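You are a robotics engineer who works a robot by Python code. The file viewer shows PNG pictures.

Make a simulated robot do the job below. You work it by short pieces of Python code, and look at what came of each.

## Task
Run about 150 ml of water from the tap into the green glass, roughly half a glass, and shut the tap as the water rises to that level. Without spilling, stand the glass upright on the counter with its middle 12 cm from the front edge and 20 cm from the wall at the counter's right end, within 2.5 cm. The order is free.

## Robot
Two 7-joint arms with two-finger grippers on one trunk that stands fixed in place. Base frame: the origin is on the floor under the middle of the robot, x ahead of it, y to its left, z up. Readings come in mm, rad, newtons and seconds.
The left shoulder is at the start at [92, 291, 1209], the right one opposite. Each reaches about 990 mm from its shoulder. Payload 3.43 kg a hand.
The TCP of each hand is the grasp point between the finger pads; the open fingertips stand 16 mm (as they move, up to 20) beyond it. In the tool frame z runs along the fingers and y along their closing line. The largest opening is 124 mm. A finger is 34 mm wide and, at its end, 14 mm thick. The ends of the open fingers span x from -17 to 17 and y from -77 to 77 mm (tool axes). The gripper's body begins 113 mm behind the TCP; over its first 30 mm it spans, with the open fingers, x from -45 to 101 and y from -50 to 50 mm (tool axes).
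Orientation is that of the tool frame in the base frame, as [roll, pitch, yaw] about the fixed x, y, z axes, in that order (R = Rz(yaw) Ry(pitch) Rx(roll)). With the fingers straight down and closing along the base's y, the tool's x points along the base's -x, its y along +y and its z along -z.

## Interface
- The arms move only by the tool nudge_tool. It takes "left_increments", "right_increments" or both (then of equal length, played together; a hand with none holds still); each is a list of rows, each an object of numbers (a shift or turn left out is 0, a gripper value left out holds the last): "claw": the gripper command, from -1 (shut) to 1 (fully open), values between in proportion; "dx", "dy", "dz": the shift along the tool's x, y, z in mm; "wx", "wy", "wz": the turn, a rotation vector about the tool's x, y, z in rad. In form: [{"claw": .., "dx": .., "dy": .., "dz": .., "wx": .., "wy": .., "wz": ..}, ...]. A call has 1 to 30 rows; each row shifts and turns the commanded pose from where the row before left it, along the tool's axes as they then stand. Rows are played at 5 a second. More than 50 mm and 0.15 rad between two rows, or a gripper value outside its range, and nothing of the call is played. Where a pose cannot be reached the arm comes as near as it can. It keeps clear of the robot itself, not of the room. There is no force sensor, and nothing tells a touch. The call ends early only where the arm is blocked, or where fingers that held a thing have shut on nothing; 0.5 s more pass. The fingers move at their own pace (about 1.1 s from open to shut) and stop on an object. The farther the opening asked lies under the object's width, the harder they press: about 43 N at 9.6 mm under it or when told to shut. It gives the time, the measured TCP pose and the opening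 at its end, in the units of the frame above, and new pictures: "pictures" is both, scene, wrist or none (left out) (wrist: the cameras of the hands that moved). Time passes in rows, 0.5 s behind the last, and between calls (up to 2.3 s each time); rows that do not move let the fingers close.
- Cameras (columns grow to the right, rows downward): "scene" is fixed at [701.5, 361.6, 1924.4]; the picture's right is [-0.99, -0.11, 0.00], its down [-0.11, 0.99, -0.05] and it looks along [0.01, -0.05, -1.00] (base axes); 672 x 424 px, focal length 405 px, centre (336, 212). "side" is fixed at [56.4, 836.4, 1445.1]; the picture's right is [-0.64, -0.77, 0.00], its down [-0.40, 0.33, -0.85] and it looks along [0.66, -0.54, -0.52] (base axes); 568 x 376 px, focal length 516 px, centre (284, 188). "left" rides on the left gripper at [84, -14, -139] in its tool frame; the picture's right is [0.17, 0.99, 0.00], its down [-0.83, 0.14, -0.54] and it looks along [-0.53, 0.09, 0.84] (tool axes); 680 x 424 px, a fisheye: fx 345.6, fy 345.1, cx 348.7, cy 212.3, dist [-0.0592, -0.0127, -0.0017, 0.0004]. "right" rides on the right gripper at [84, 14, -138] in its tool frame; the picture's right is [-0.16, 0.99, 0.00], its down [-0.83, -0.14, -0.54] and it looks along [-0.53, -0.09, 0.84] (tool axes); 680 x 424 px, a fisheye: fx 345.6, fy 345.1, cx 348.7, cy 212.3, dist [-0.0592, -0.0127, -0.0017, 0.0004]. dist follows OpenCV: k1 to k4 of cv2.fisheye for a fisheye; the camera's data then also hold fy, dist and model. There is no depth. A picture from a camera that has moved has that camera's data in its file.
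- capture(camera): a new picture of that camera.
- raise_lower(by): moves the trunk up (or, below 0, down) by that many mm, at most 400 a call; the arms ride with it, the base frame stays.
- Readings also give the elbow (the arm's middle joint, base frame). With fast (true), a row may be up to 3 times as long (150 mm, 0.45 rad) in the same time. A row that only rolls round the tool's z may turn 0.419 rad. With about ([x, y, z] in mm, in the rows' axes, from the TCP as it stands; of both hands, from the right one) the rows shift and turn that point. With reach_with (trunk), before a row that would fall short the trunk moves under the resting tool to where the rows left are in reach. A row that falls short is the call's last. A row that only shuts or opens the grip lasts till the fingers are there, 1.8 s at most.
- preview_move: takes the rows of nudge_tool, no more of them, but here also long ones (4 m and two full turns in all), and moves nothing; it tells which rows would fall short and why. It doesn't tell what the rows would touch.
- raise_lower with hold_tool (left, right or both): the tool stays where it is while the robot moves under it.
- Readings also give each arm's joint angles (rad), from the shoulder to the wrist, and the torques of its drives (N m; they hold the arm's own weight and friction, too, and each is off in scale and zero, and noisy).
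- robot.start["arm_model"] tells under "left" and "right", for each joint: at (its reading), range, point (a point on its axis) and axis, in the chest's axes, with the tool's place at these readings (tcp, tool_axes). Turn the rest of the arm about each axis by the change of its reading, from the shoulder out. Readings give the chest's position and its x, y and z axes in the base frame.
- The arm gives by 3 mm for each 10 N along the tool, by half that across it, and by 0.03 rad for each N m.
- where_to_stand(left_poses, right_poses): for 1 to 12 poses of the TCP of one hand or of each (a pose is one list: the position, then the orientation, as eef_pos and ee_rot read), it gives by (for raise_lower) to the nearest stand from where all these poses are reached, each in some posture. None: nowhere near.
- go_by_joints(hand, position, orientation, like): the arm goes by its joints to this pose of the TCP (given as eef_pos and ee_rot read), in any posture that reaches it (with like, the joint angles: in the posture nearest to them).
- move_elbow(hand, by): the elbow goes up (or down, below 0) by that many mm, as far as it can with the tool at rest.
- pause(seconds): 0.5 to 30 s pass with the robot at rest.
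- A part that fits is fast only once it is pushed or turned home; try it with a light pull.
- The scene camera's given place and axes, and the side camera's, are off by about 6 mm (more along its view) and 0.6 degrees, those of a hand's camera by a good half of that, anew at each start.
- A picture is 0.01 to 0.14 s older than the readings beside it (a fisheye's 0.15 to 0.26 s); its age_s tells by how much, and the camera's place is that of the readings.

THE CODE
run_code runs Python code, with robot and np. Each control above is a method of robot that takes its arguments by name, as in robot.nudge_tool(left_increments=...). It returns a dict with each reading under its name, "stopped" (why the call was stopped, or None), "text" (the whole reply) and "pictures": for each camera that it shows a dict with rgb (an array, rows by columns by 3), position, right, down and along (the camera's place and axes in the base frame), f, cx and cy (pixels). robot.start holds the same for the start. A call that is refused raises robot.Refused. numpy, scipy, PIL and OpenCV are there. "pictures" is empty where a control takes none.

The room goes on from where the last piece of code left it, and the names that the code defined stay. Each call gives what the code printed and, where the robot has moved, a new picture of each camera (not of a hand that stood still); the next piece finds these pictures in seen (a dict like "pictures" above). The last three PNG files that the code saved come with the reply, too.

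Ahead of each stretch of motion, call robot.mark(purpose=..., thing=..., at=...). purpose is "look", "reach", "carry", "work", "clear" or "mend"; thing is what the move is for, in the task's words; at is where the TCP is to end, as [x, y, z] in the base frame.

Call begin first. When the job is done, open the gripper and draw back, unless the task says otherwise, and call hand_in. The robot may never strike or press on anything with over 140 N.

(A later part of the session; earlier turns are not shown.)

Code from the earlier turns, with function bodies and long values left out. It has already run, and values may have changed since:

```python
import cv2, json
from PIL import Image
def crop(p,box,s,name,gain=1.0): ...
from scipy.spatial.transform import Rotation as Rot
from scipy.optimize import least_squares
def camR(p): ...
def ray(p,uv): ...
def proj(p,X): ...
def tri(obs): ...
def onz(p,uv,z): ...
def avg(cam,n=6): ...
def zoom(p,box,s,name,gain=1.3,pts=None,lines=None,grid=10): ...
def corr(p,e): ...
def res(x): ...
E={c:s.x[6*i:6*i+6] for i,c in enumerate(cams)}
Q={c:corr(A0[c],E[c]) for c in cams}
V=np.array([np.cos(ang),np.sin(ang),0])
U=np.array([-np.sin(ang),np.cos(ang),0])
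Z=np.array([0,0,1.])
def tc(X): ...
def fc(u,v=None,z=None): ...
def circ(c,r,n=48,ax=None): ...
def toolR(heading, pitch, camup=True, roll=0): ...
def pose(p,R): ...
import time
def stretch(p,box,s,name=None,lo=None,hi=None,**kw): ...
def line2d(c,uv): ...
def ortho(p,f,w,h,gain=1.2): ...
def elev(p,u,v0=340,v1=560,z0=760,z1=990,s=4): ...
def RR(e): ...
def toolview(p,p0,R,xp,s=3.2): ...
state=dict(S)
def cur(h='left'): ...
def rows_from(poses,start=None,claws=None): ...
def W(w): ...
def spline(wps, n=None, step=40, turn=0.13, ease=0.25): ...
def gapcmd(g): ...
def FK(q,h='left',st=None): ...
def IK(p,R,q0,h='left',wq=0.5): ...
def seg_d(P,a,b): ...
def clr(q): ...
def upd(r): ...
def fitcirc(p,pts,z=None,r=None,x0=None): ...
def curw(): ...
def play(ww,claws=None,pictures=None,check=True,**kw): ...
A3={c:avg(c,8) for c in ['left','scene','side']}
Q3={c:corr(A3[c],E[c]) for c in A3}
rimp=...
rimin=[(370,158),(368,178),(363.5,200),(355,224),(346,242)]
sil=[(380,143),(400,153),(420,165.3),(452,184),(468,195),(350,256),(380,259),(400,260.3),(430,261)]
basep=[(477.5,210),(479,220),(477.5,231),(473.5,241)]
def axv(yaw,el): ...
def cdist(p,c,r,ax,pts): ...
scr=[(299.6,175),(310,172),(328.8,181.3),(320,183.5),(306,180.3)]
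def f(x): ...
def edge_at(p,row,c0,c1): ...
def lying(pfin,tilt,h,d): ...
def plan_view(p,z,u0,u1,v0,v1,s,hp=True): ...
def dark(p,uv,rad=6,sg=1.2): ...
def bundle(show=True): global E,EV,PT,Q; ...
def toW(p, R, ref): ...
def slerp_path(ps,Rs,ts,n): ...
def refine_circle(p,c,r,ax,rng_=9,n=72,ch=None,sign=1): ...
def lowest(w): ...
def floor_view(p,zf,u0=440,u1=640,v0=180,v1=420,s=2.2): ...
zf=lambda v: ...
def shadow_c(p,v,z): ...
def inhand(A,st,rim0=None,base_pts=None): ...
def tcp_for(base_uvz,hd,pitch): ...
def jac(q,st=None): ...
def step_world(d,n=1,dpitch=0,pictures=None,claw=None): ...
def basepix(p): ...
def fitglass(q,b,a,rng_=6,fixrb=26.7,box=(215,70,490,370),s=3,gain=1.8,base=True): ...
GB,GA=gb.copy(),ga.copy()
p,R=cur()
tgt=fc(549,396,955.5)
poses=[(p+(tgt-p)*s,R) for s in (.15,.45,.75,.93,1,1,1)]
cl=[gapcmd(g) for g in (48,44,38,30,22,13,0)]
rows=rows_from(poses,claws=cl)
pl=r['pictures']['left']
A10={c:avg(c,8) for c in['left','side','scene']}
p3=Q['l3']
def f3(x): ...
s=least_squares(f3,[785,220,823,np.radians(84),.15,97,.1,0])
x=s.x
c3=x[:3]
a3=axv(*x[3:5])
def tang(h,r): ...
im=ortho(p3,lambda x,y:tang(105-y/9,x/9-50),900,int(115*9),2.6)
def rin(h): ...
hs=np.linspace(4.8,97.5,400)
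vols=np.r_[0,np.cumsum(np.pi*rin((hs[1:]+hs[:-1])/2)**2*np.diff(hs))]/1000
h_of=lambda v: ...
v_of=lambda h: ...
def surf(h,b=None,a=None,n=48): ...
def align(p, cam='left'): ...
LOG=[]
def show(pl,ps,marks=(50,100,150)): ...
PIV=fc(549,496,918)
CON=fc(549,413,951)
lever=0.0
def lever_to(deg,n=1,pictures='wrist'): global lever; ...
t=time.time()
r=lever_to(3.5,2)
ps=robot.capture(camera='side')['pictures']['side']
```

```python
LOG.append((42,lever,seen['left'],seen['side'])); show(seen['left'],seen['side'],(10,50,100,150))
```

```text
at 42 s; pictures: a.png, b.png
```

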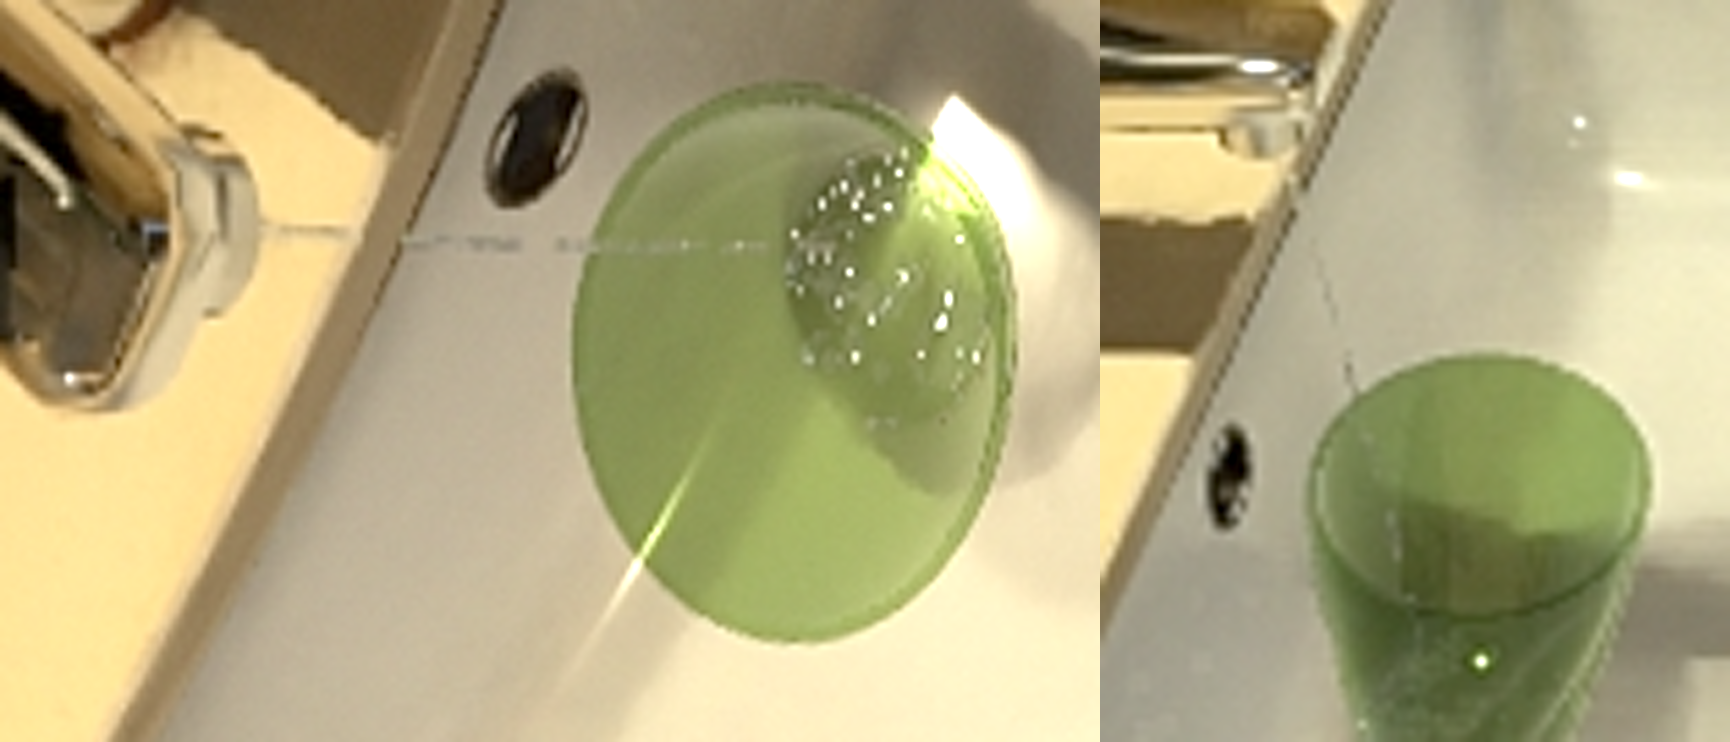

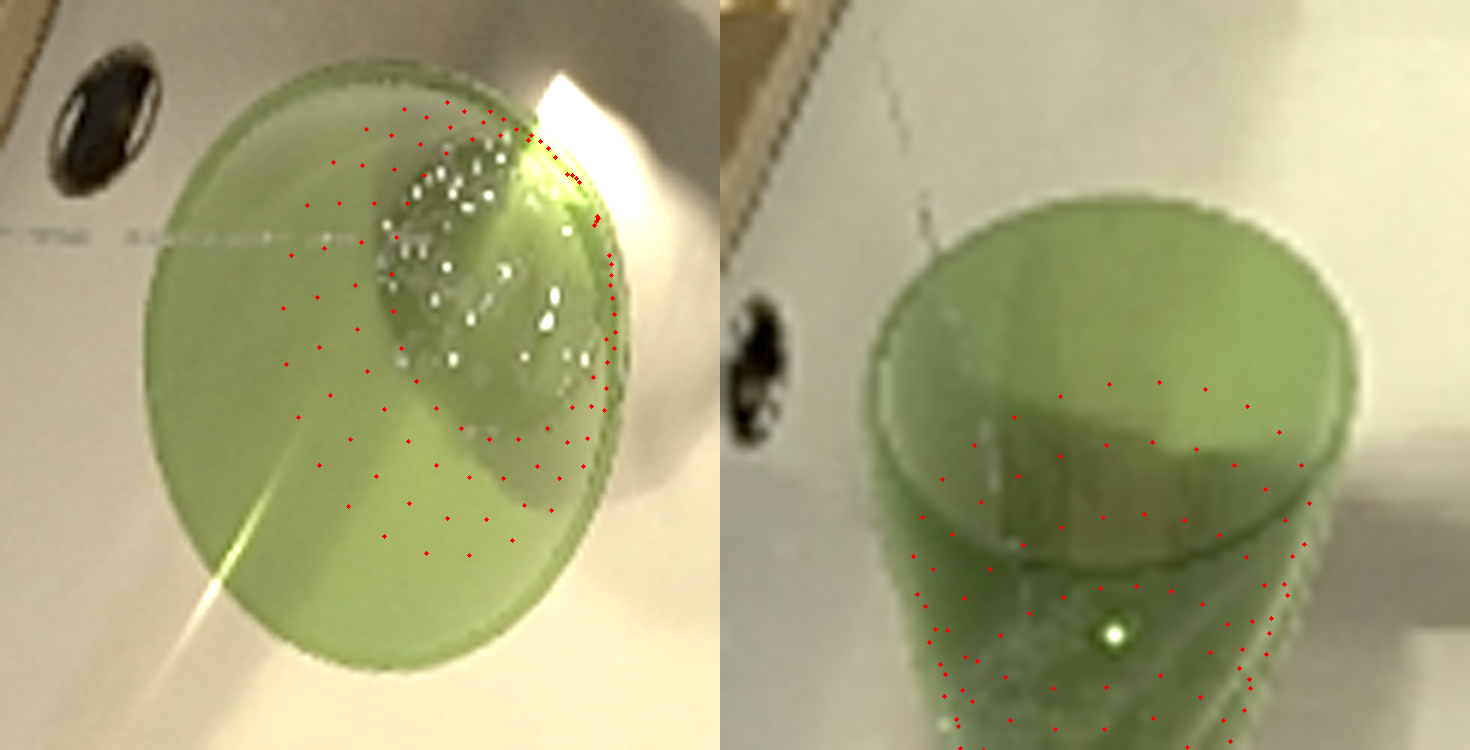

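```python
SEQ=[]
def watch(sec,n=3):
    r=robot.pause(seconds=sec); t=r['clock']
    for k,v in r.items():
        if k not in('pictures','text'): state[k]=v
    pls=[];pss=[]
    for i in range(n):
        pls.append(robot.capture(camera='left')['pictures']['left']); pss.append(robot.capture(camera='side')['pictures']['side'])
    SEQ.append((t,lever,pls,pss)); print('clock',t)
    return pls,pss
def comb(ps,f):
    p=dict(ps[-1]); p['rgb']=f(np.array([q['rgb'] for q in ps],float),0); return p
pls,pss=watch(0.5,2)
show(comb(pls,np.max),comb(pss,np.max),(10,50,100,150))
```

```text
clock 44.9
at 46 s; pictures: scene, side, a.png, b.png
```

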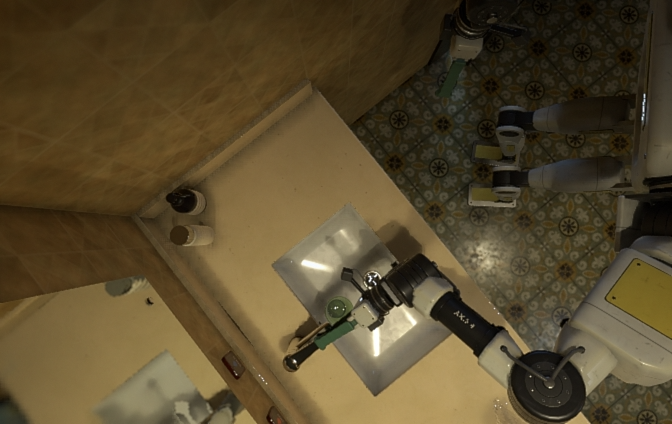

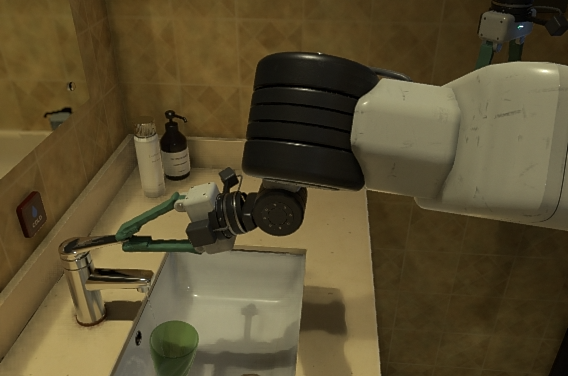

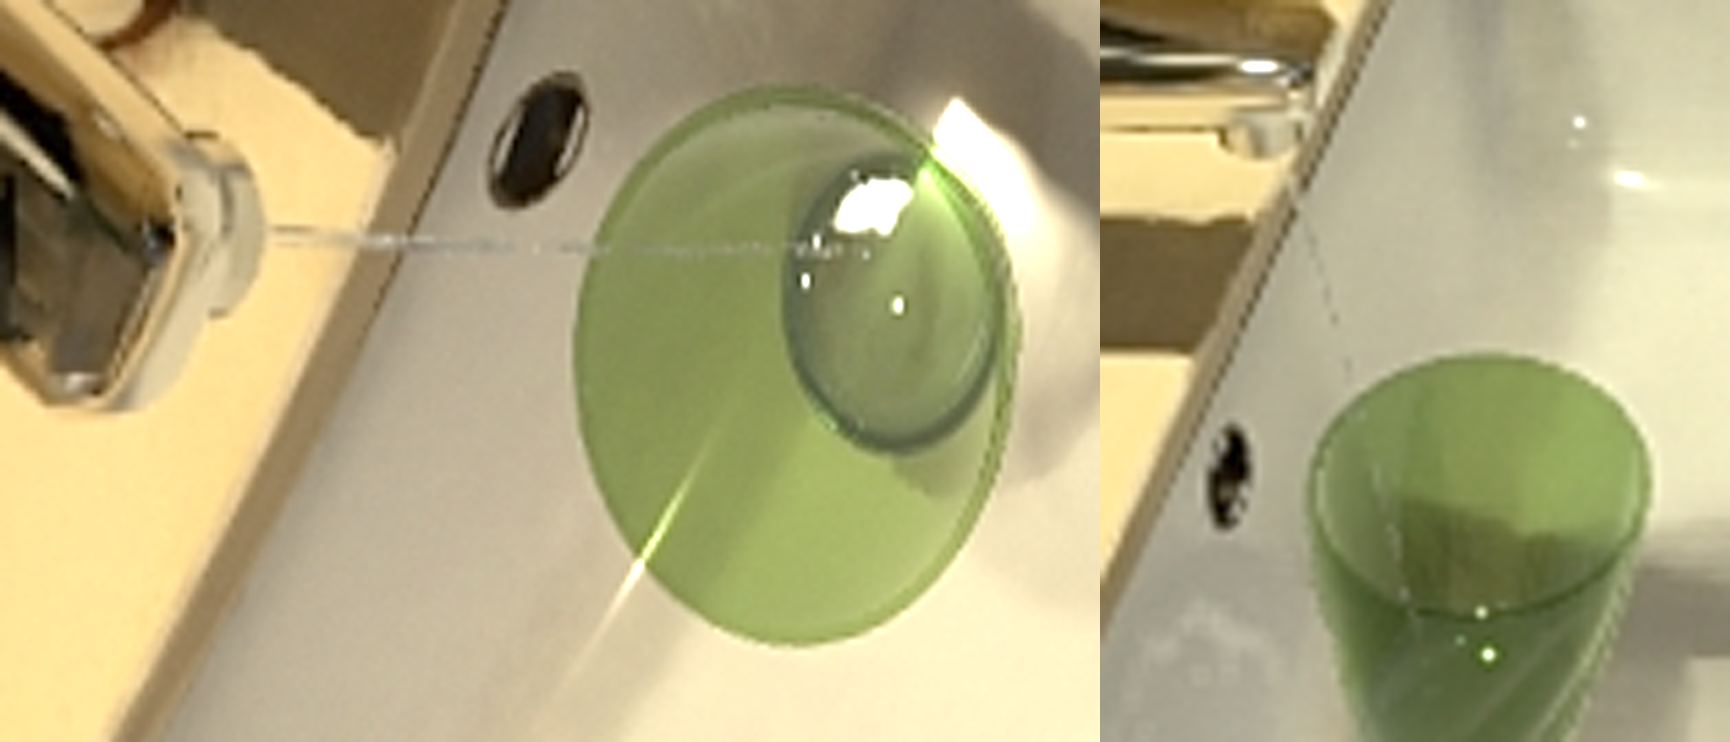

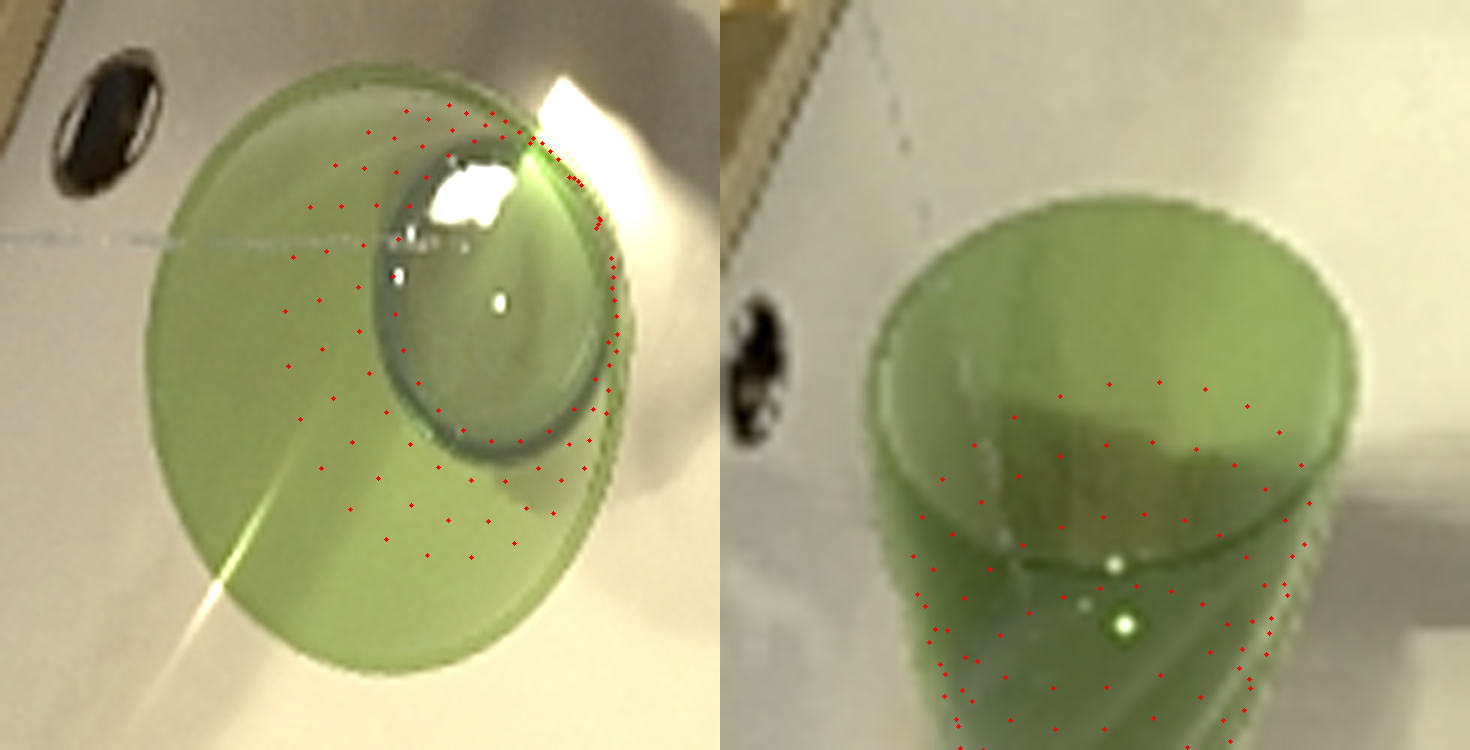

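```python
HS=np.arange(8,90,.25); SURF=np.array([surf(h,n=72)[:-1] for h in HS])
def level(pl,q=None,plot=None):
    q=q or align(pl); im=pl['rgb'].astype(np.float32); g=np.log(im[...,1]+im[...,0]+5)
    uv=proj(q,SURF.reshape(-1,3)).reshape(len(HS),-1,2).astype(np.float32)
    v=cv2.remap(g,uv[...,0],uv[...,1],cv2.INTER_CUBIC)
    sp=np.linalg.norm(uv[200]-uv[160],axis=1)/10
    use=sp>0.6*sp.max(); d=v[8:]-v[:-8]; prof=np.median(d[:,use],1)
    i=prof.argmax(); per=HS[4:-4][max(i-20,0)+d[max(i-20,0):i+20][:,use].argmax(0)]
    h=HS[4:-4][i]
    j=np.median(v[max(i-24,0):i+4][:,use],1).argmin()+max(i-24,0)
    return round(float(h),1),round(v_of(h)),round(float(HS[j]),1),np.percentile(per,[15,50,85]).round(1)
qa=align(pls[0])
for p in pls: print(level(p,qa))
```

```text
(19.8, 34, 13.8, array([15.5, 18.8, 19.5]))
(20.2, 35, 14.5, array([15.5, 19.2, 20.3]))
at 46 s; pictures: none, as the robot has not moved
```

```python
pls,pss=watch(1.5,2)
for p in pls: print(level(p,qa))
show(comb(pls,np.mean),comb(pss,np.mean),(50,100,150))
```

```text
clock 50.6
(25.2, 48, 18.2, array([22.9, 25.2, 27.1]))
(25.8, 49, 18.8, array([24. , 26. , 27.4]))
at 52 s; pictures: scene, side, a.png, b.png
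```

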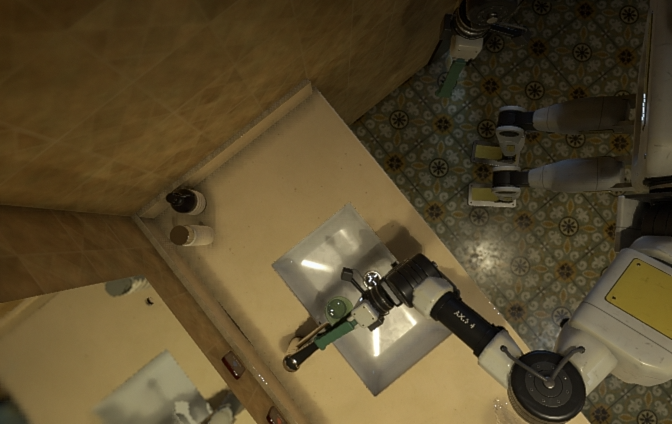

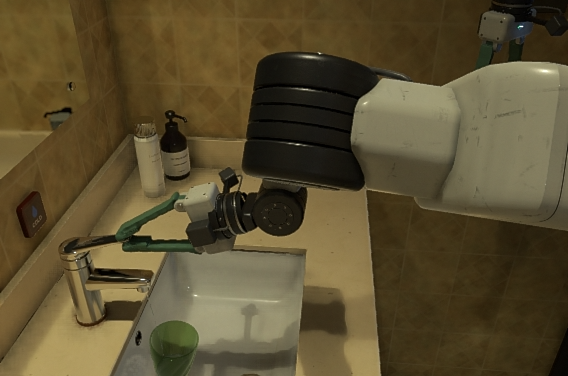

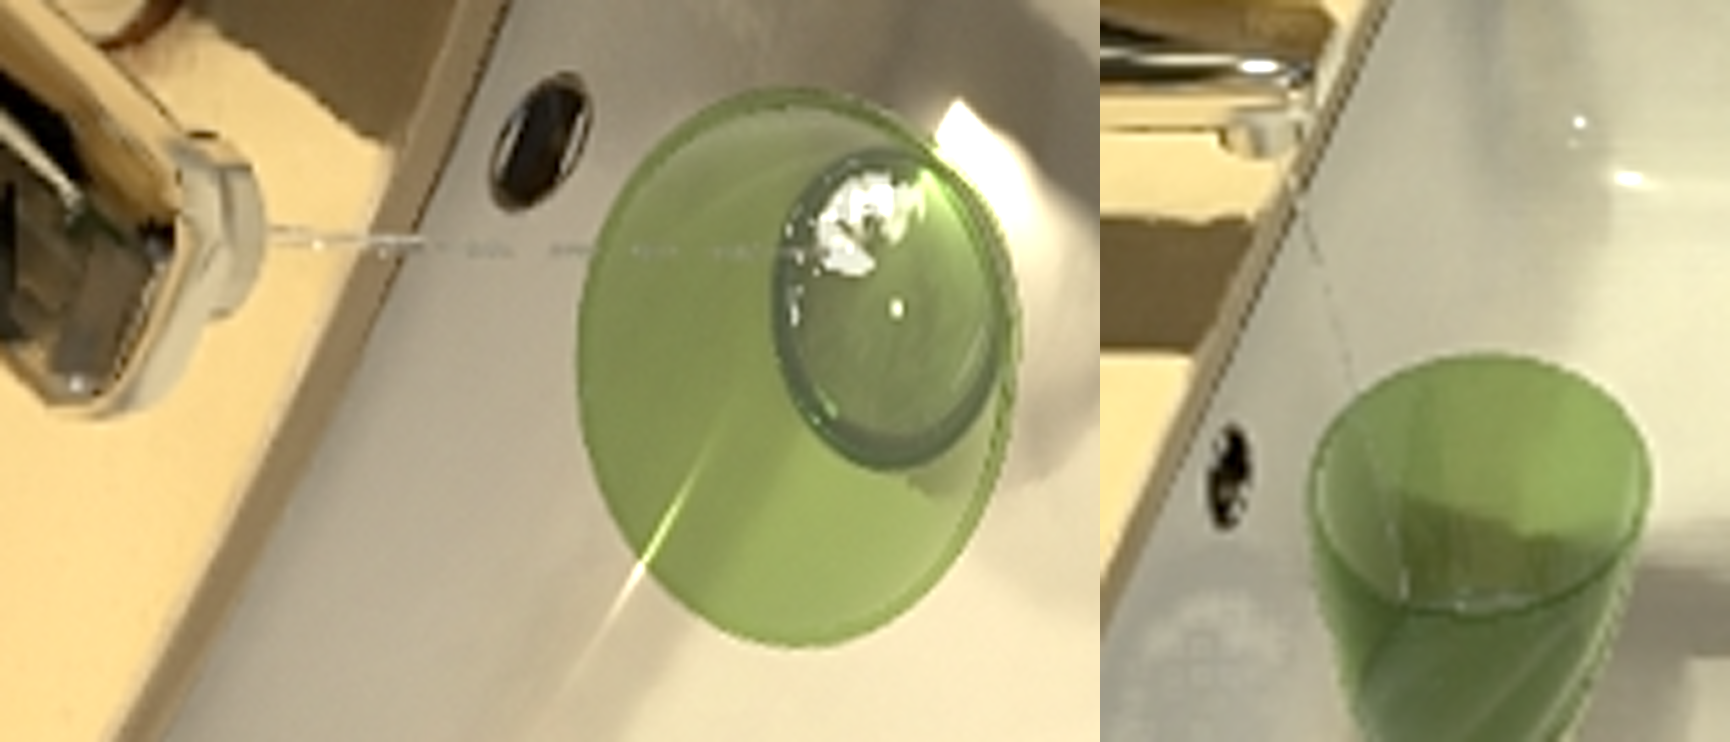

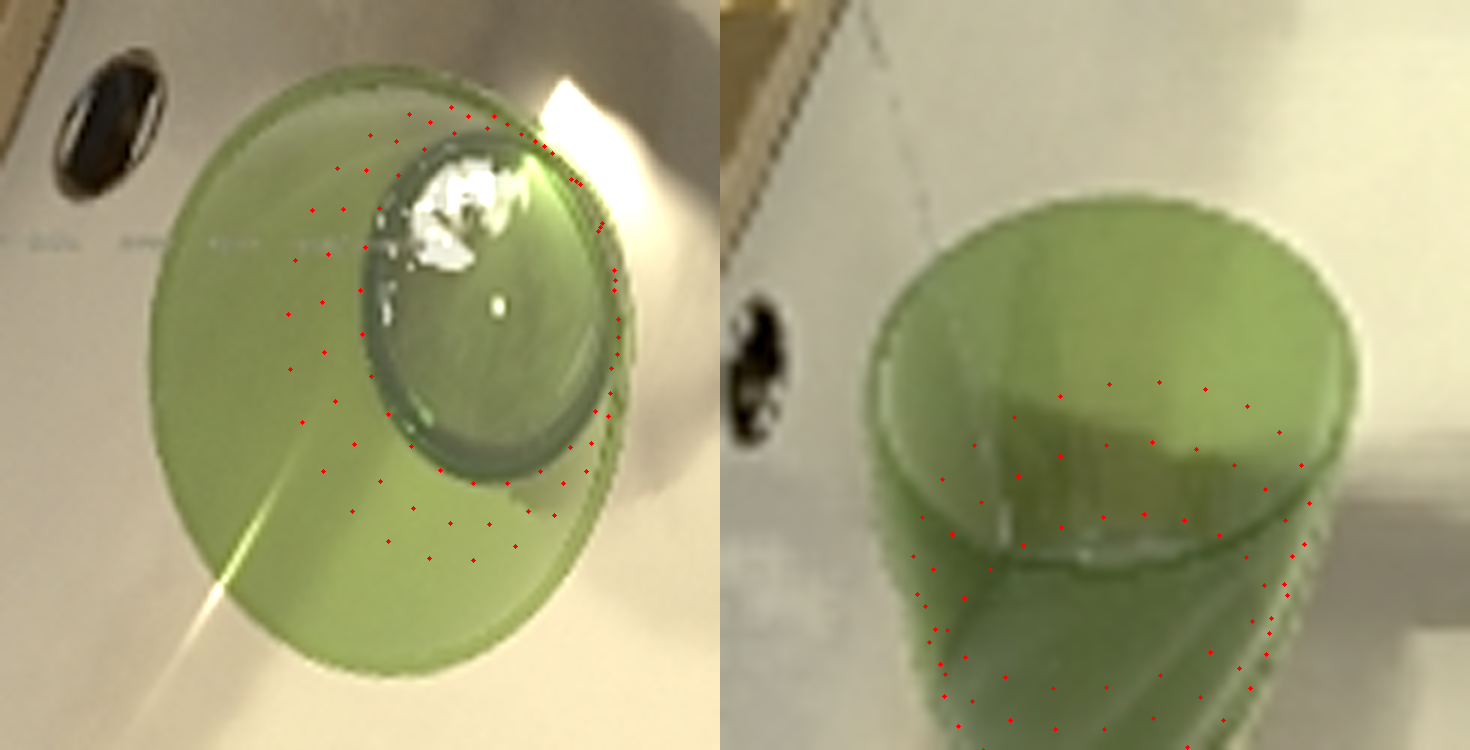

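```python
def shift(a,b,box):
    x0,y0,x1,y1=box; A=a['rgb'][y0:y1,x0:x1,0].astype(np.float32);B=b['rgb'][...,0].astype(np.float32)
    M=np.array([[1,0,x0],[0,1,y0]],np.float32)
    _,M=cv2.findTransformECC(A,B,M,cv2.MOTION_TRANSLATION,(3,100,1e-6),None,3); return (M[:,2]-[x0,y0]).round(2)
frames=[(t,pl,ps) for t,l,pl,ps in LOG]+[(t+.3*i,pl,ps) for t,l,pls_,pss_ in SEQ for i,(pl,ps) in enumerate(zip(pls_,pss_))]
for t,pl,ps in frames: print(t,'tip',shift(A10['side'],ps,(108,222,135,250)),'body',shift(A10['side'],ps,(175,180,215,215)),'tap in hand cam',shift(A10['left'],pl,(385,105,470,140)))
def edgepts(p,uv,rng_,g,sign=1,thr=.05):
    m=uv.mean(0); out=[]; n=len(uv)
    for i in range(n):
        t=uv[(i+1)%n]-uv[i-1]; nn=np.array([t[1],-t[0]]); nn/=np.linalg.norm(nn)
        if nn@(uv[i]-m)<0: nn=-nn
        s=np.arange(-rng_-.75,rng_+.76,.125); P_=(uv[i]+s[:,None]*nn).astype(np.float32)
        v=cv2.remap(g,P_[None,:,0],P_[None,:,1],cv2.INTER_CUBIC)[0]; d=sign*(v[12:]-v[:-12]); j=d.argmax()
        if d[j]>thr and 0<j<len(d)-1: out.append(P_[j+6])
    return np.array(out)
def disc(pl,h0=None,ret=False):
    q=align(pl); h0=h0 or level(pl,q)[0]
    im=pl['rgb'].astype(np.float32); g=(im[...,0]*.3+im[...,1]*.6+im[...,2]*.1)/80
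    pts=edgepts(q,proj(q,surf(h0,n=60))[:-1],2,g,thr=.08)
    def f(x):
        c=GB+x[0]*GA; X=np.array([onz(q,uv,c[2]) for uv in pts]); return np.linalg.norm(X-c-(-V*.155*.17*x[1]),axis=1)-x[1]
    s=least_squares(f,[h0,rin(h0)],loss='cauchy',f_scale=.3)
    return s.x.round(1),round(rin(s.x[0]),1),np.median(np.abs(s.fun)).round(2),(q,pts)
ims=[]
for t,pl,ps in frames[2:]:
    x,r0,e,(q,pts)=disc(pl); print(t,x,r0,e,level(pl,q)); ims.append(zoom(q,(565,168,665,285),5,None,1.5,grid=0,pts=pts,lines=[proj(q,circ(GB+97.5*GA,42.4,ax=GA)),proj(q,circ(GB+GA,26.7,ax=GA))]))
q=align(A10['left']); ims.append(zoom(q,(565,168,665,285),5,None,1.5,grid=0,lines=[proj(q,circ(GB+97.5*GA,42.4,ax=GA)),proj(q,circ(GB+GA,26.7,ax=GA))]))
Image.fromarray(np.hstack(ims[::2])).save('a.png')
```

```text
41.0 tip [-1.68 -2.26] body [-1.54 -2.83] tap in hand cam [4.24 0.02]
42 tip [-1.66 -2.27] body [-1.57 -2.83] tap in hand cam [5.96 0.6 ]
44.9 tip [-1.83 -2.41] body [-1.54 -2.99] tap in hand cam [6.6  1.08]
45.199999999999996 tip [-1.87 -2.43] body [-1.54 -3.03] tap in hand cam [6.62 1.05]
50.6 tip [-1.85 -2.51] body [-1.52 -3.06] tap in hand cam [6.99 1.2 ]
50.9 tip [-1.86 -2.51] body [-1.53 -3.07] tap in hand cam [7.08 1.24]
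44.9 [18.1 28.6] 27.9 0.39 (19.8, 34, 13.8, array([15.5, 18.8, 19.5]))
45.199999999999996 [18.1 28.9] 27.9 0.59 (20.5, 36, 14.8, array([15.7, 19.4, 20.3]))
50.6 [24.6 29.7] 29.2 0.33 (25.2, 48, 18.8, array([23.4, 25. , 26. ]))
50.9 [25.1 29.9] 29.3 0.22 (25.8, 49, 19.0, array([24. , 25.8, 26.5]))
at 52 s; pictures: a.png
```

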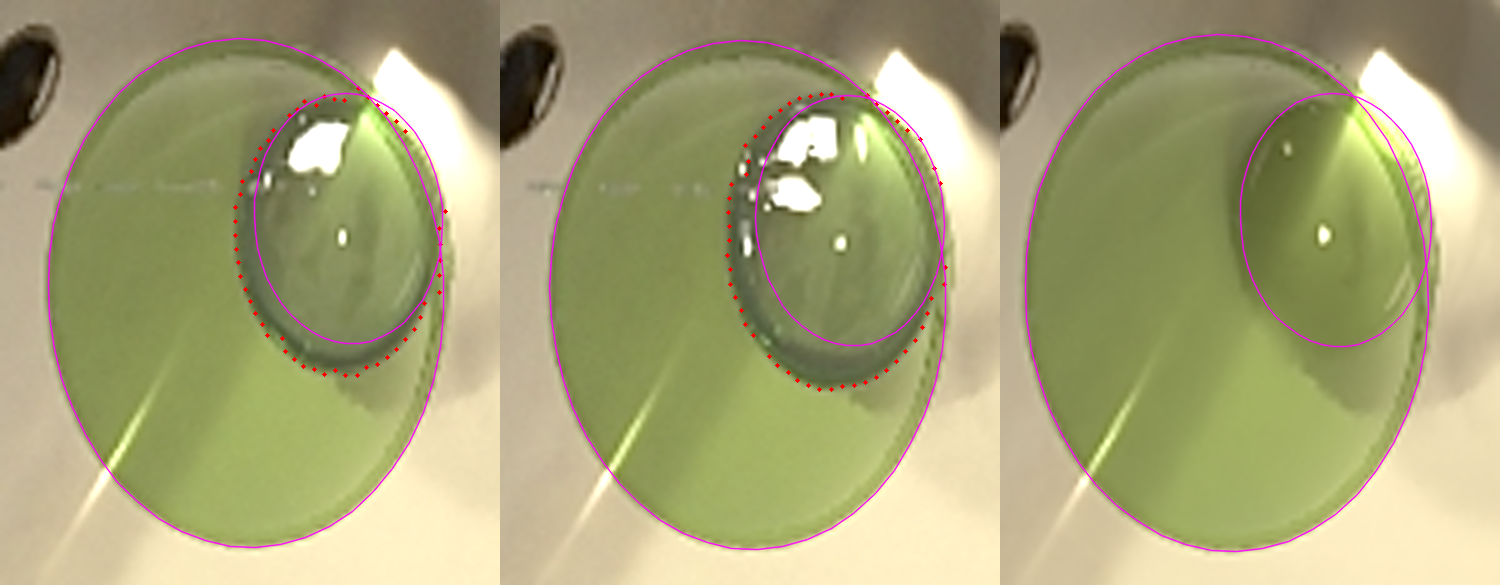

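```python
for k in range(7): pls,pss=watch(1.3,1)
show(pls[0],pss[0],(50,100,150))
```

```text
clock 56.0
clock 58.1
clock 60.2
clock 62.2
clock 64.3
clock 66.3
clock 68.4
at 69 s; pictures: scene, side, a.png, b.png
```

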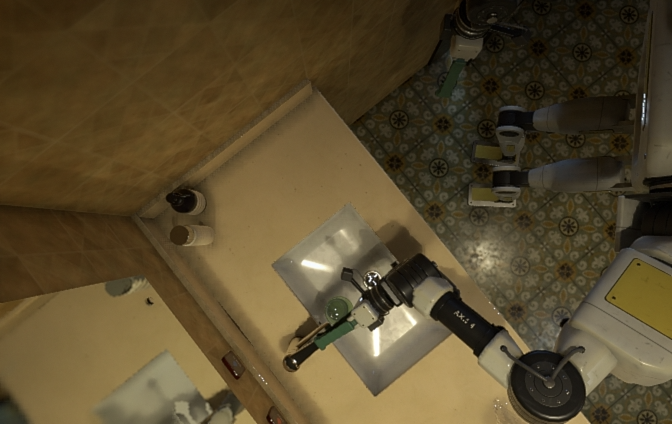

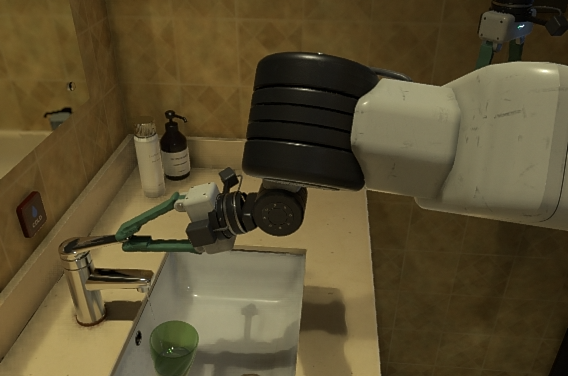

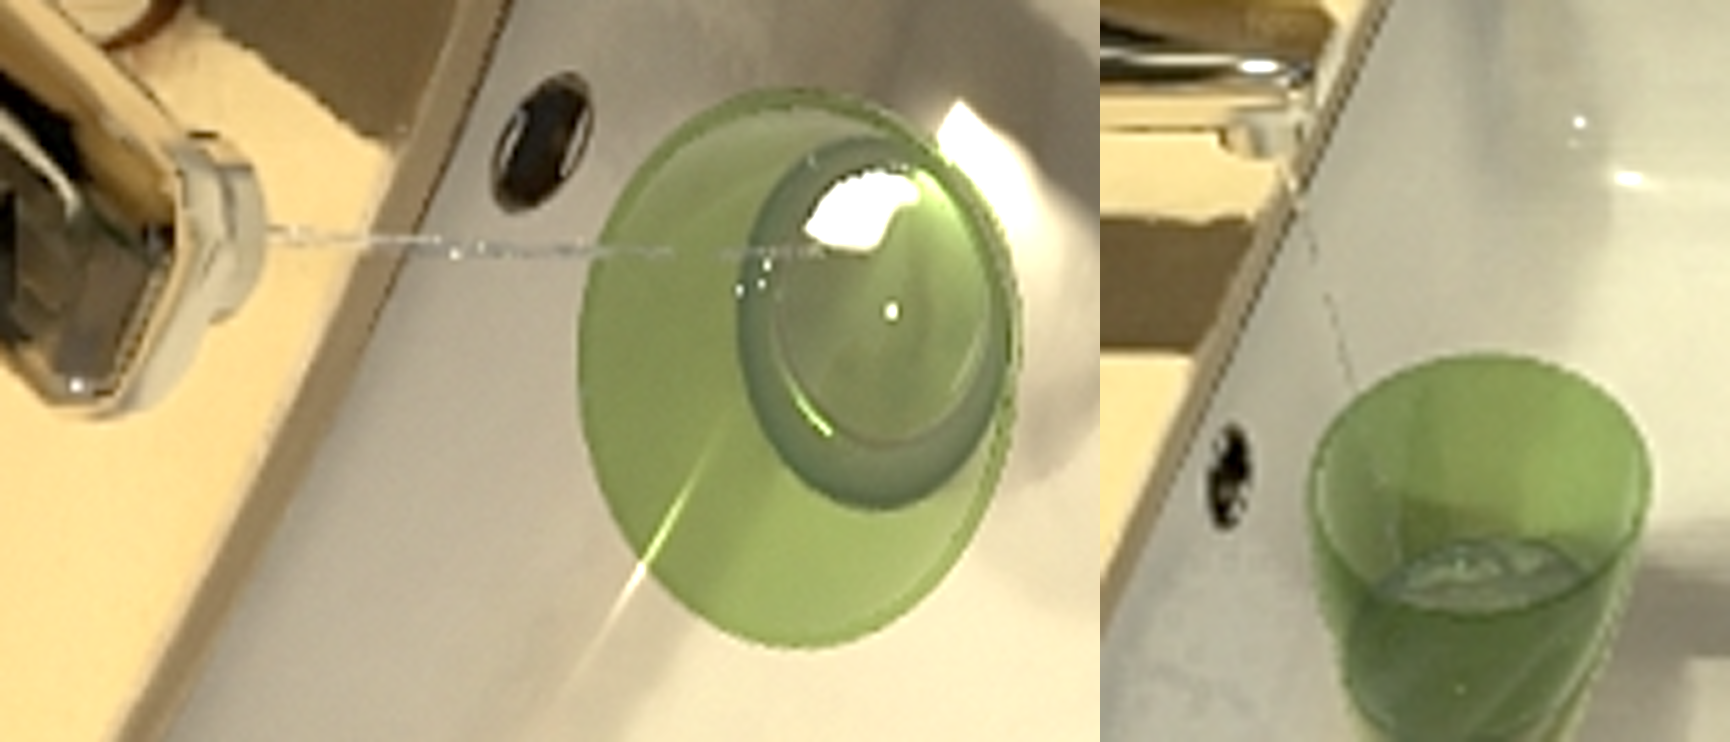

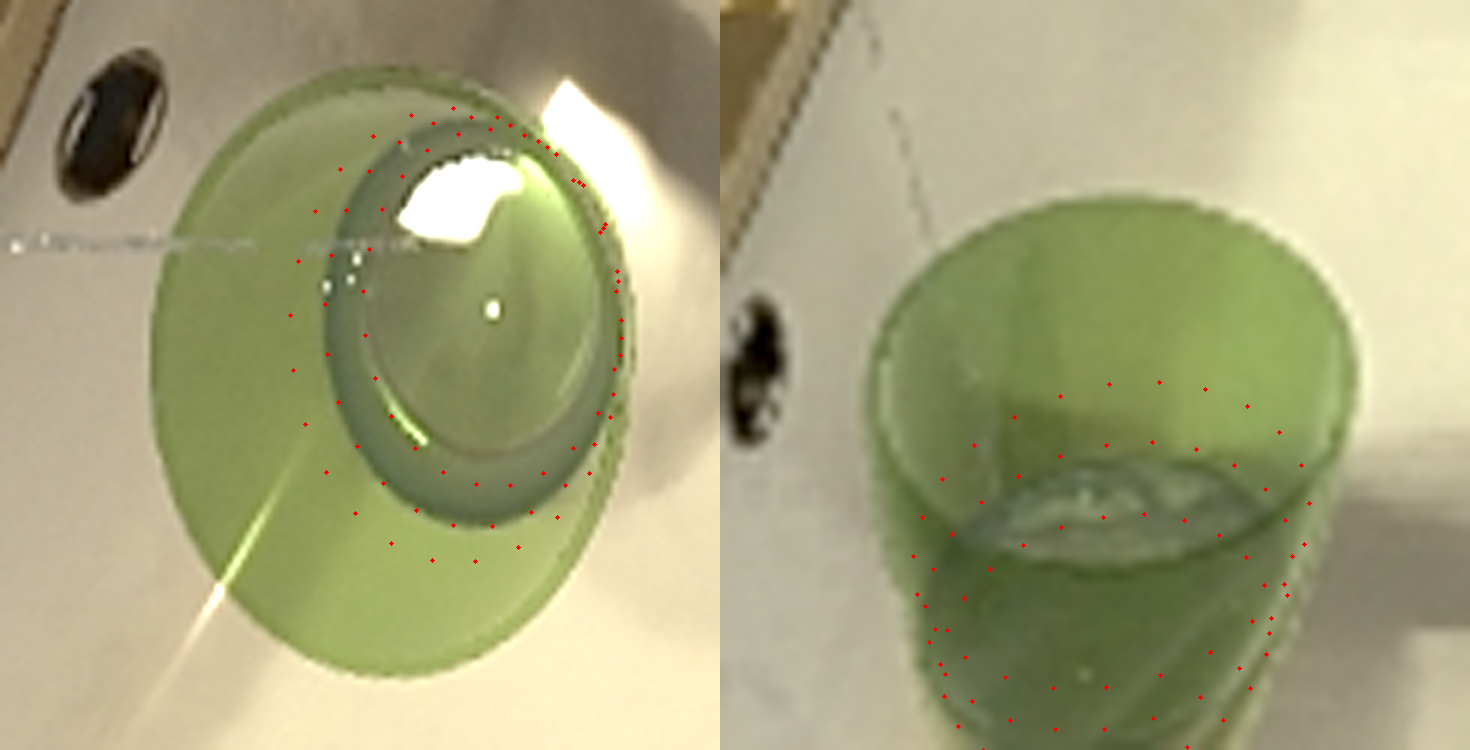

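```python
DD={}
def table():
    for t,l,pls_,pss_ in SEQ:
        if t not in DD:
            x,r0,e,(q,pts)=disc(pls_[0]); DD[t]=(x,r0,e,level(pls_[0],q))
        print(t,*DD[t])
table()
qs=align(A10['side'],'side')
ims=[zoom(np.clip(128+3*(pss_[0]['rgb']*(A10['side']['rgb'][280:310,180:260].mean()/pss_[0]['rgb'][280:310,180:260].mean())-A10['side']['rgb']),0,255),(145,316,205,376),7,None,1,grid=10) for t,l,pls_,pss_ in SEQ[-7::2]]
im2=[zoom(pss_[0],(145,316,205,376),7,None,1.8,grid=0,pts=np.vstack([proj(qs,surf(h_of(v),n=24)) for v in (50,100,150)])) for t,l,pls_,pss_ in SEQ[-7::2]]
Image.fromarray(np.vstack([np.hstack(ims),np.hstack(im2)])).save('c.png')
```

```text
44.9 [18.1 28.6] 27.9 0.39 (19.8, 34, 13.8, array([15.5, 18.8, 19.5]))
50.6 [24.6 29.7] 29.2 0.33 (25.2, 48, 18.8, array([23.4, 25. , 26. ]))
56.0 [30.1 31. ] 30.2 0.25 (31.0, 64, 27.2, array([30. , 31. , 31.8]))
58.1 [32.1 31.4] 30.6 0.34 (33.0, 70, 29.2, array([31.8, 33.1, 34. ]))
60.2 [33.8 31.8] 30.9 0.19 (35.2, 77, 31.0, array([34.8, 35.2, 36. ]))
62.2 [36.5 32.1] 31.3 0.24 (37.8, 84, 34.8, array([36.5, 37.5, 38. ]))
64.3 [37.9 32.4] 31.6 0.18 (39.5, 90, 36.2, array([38.5, 39.2, 40. ]))
66.3 [38.3 31.5] 31.7 0.26 (37.5, 84, 35.2, array([35.8, 37.2, 38.2]))
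68.4 [42.3 32.9] 32.3 0.23 (43.0, 101, 39.2, array([42.2, 43. , 44. ]))
at 69 s; pictures: c.png
```

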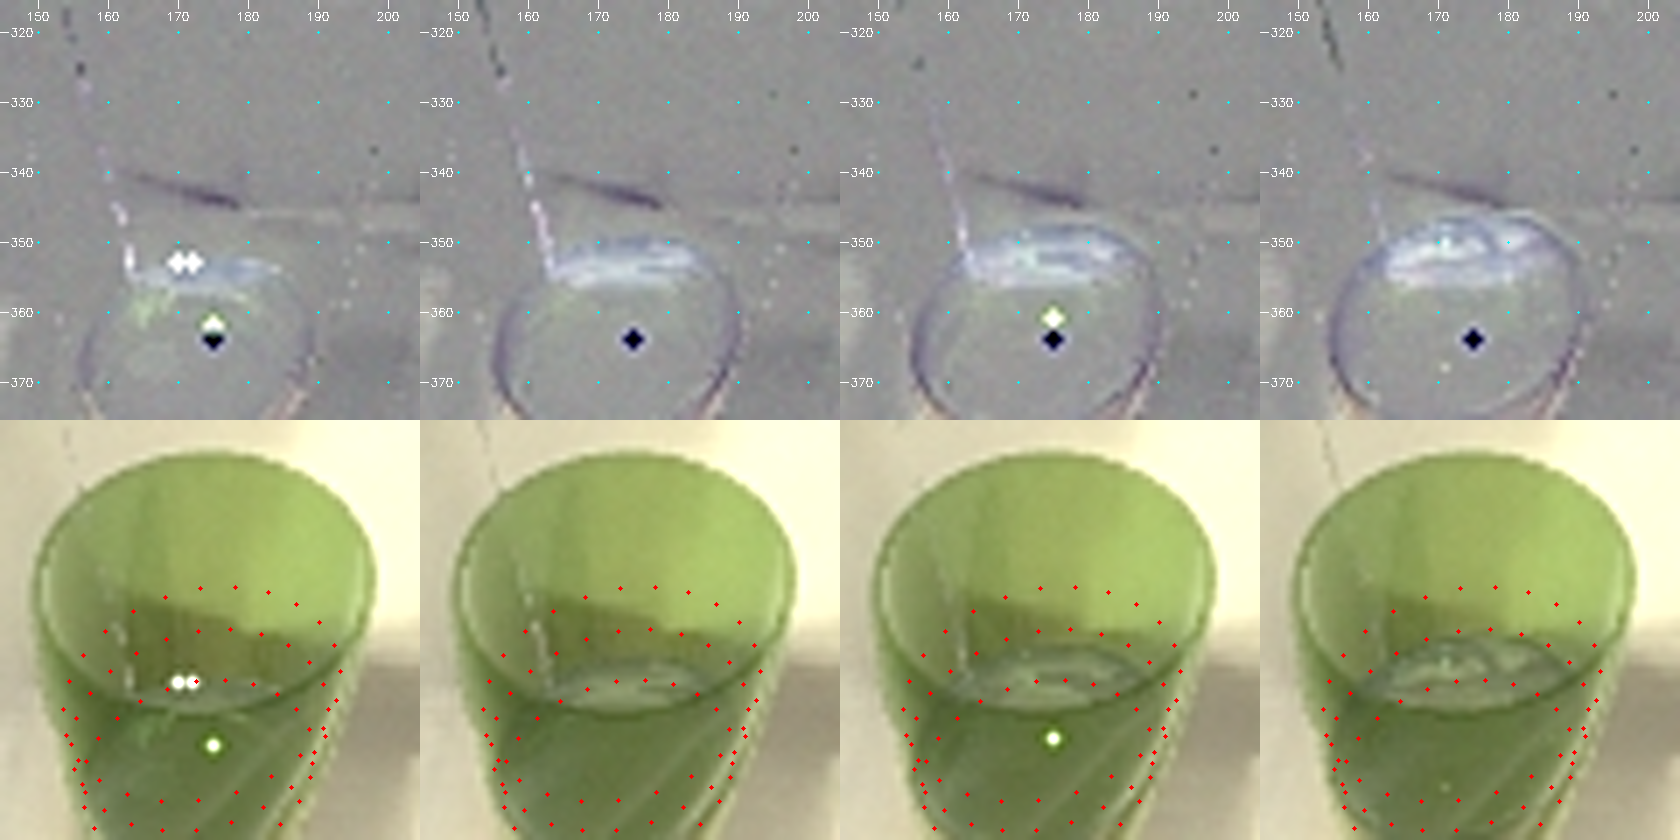

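```python
for k in range(5): pls,pss=watch(0.7,1)
show(pls[0],pss[0],(50,100,150))
```

```text
clock 72.7
clock 74.1
clock 75.6
clock 77.0
clock 78.4
at 79 s; pictures: scene, side, a.png, b.png
```

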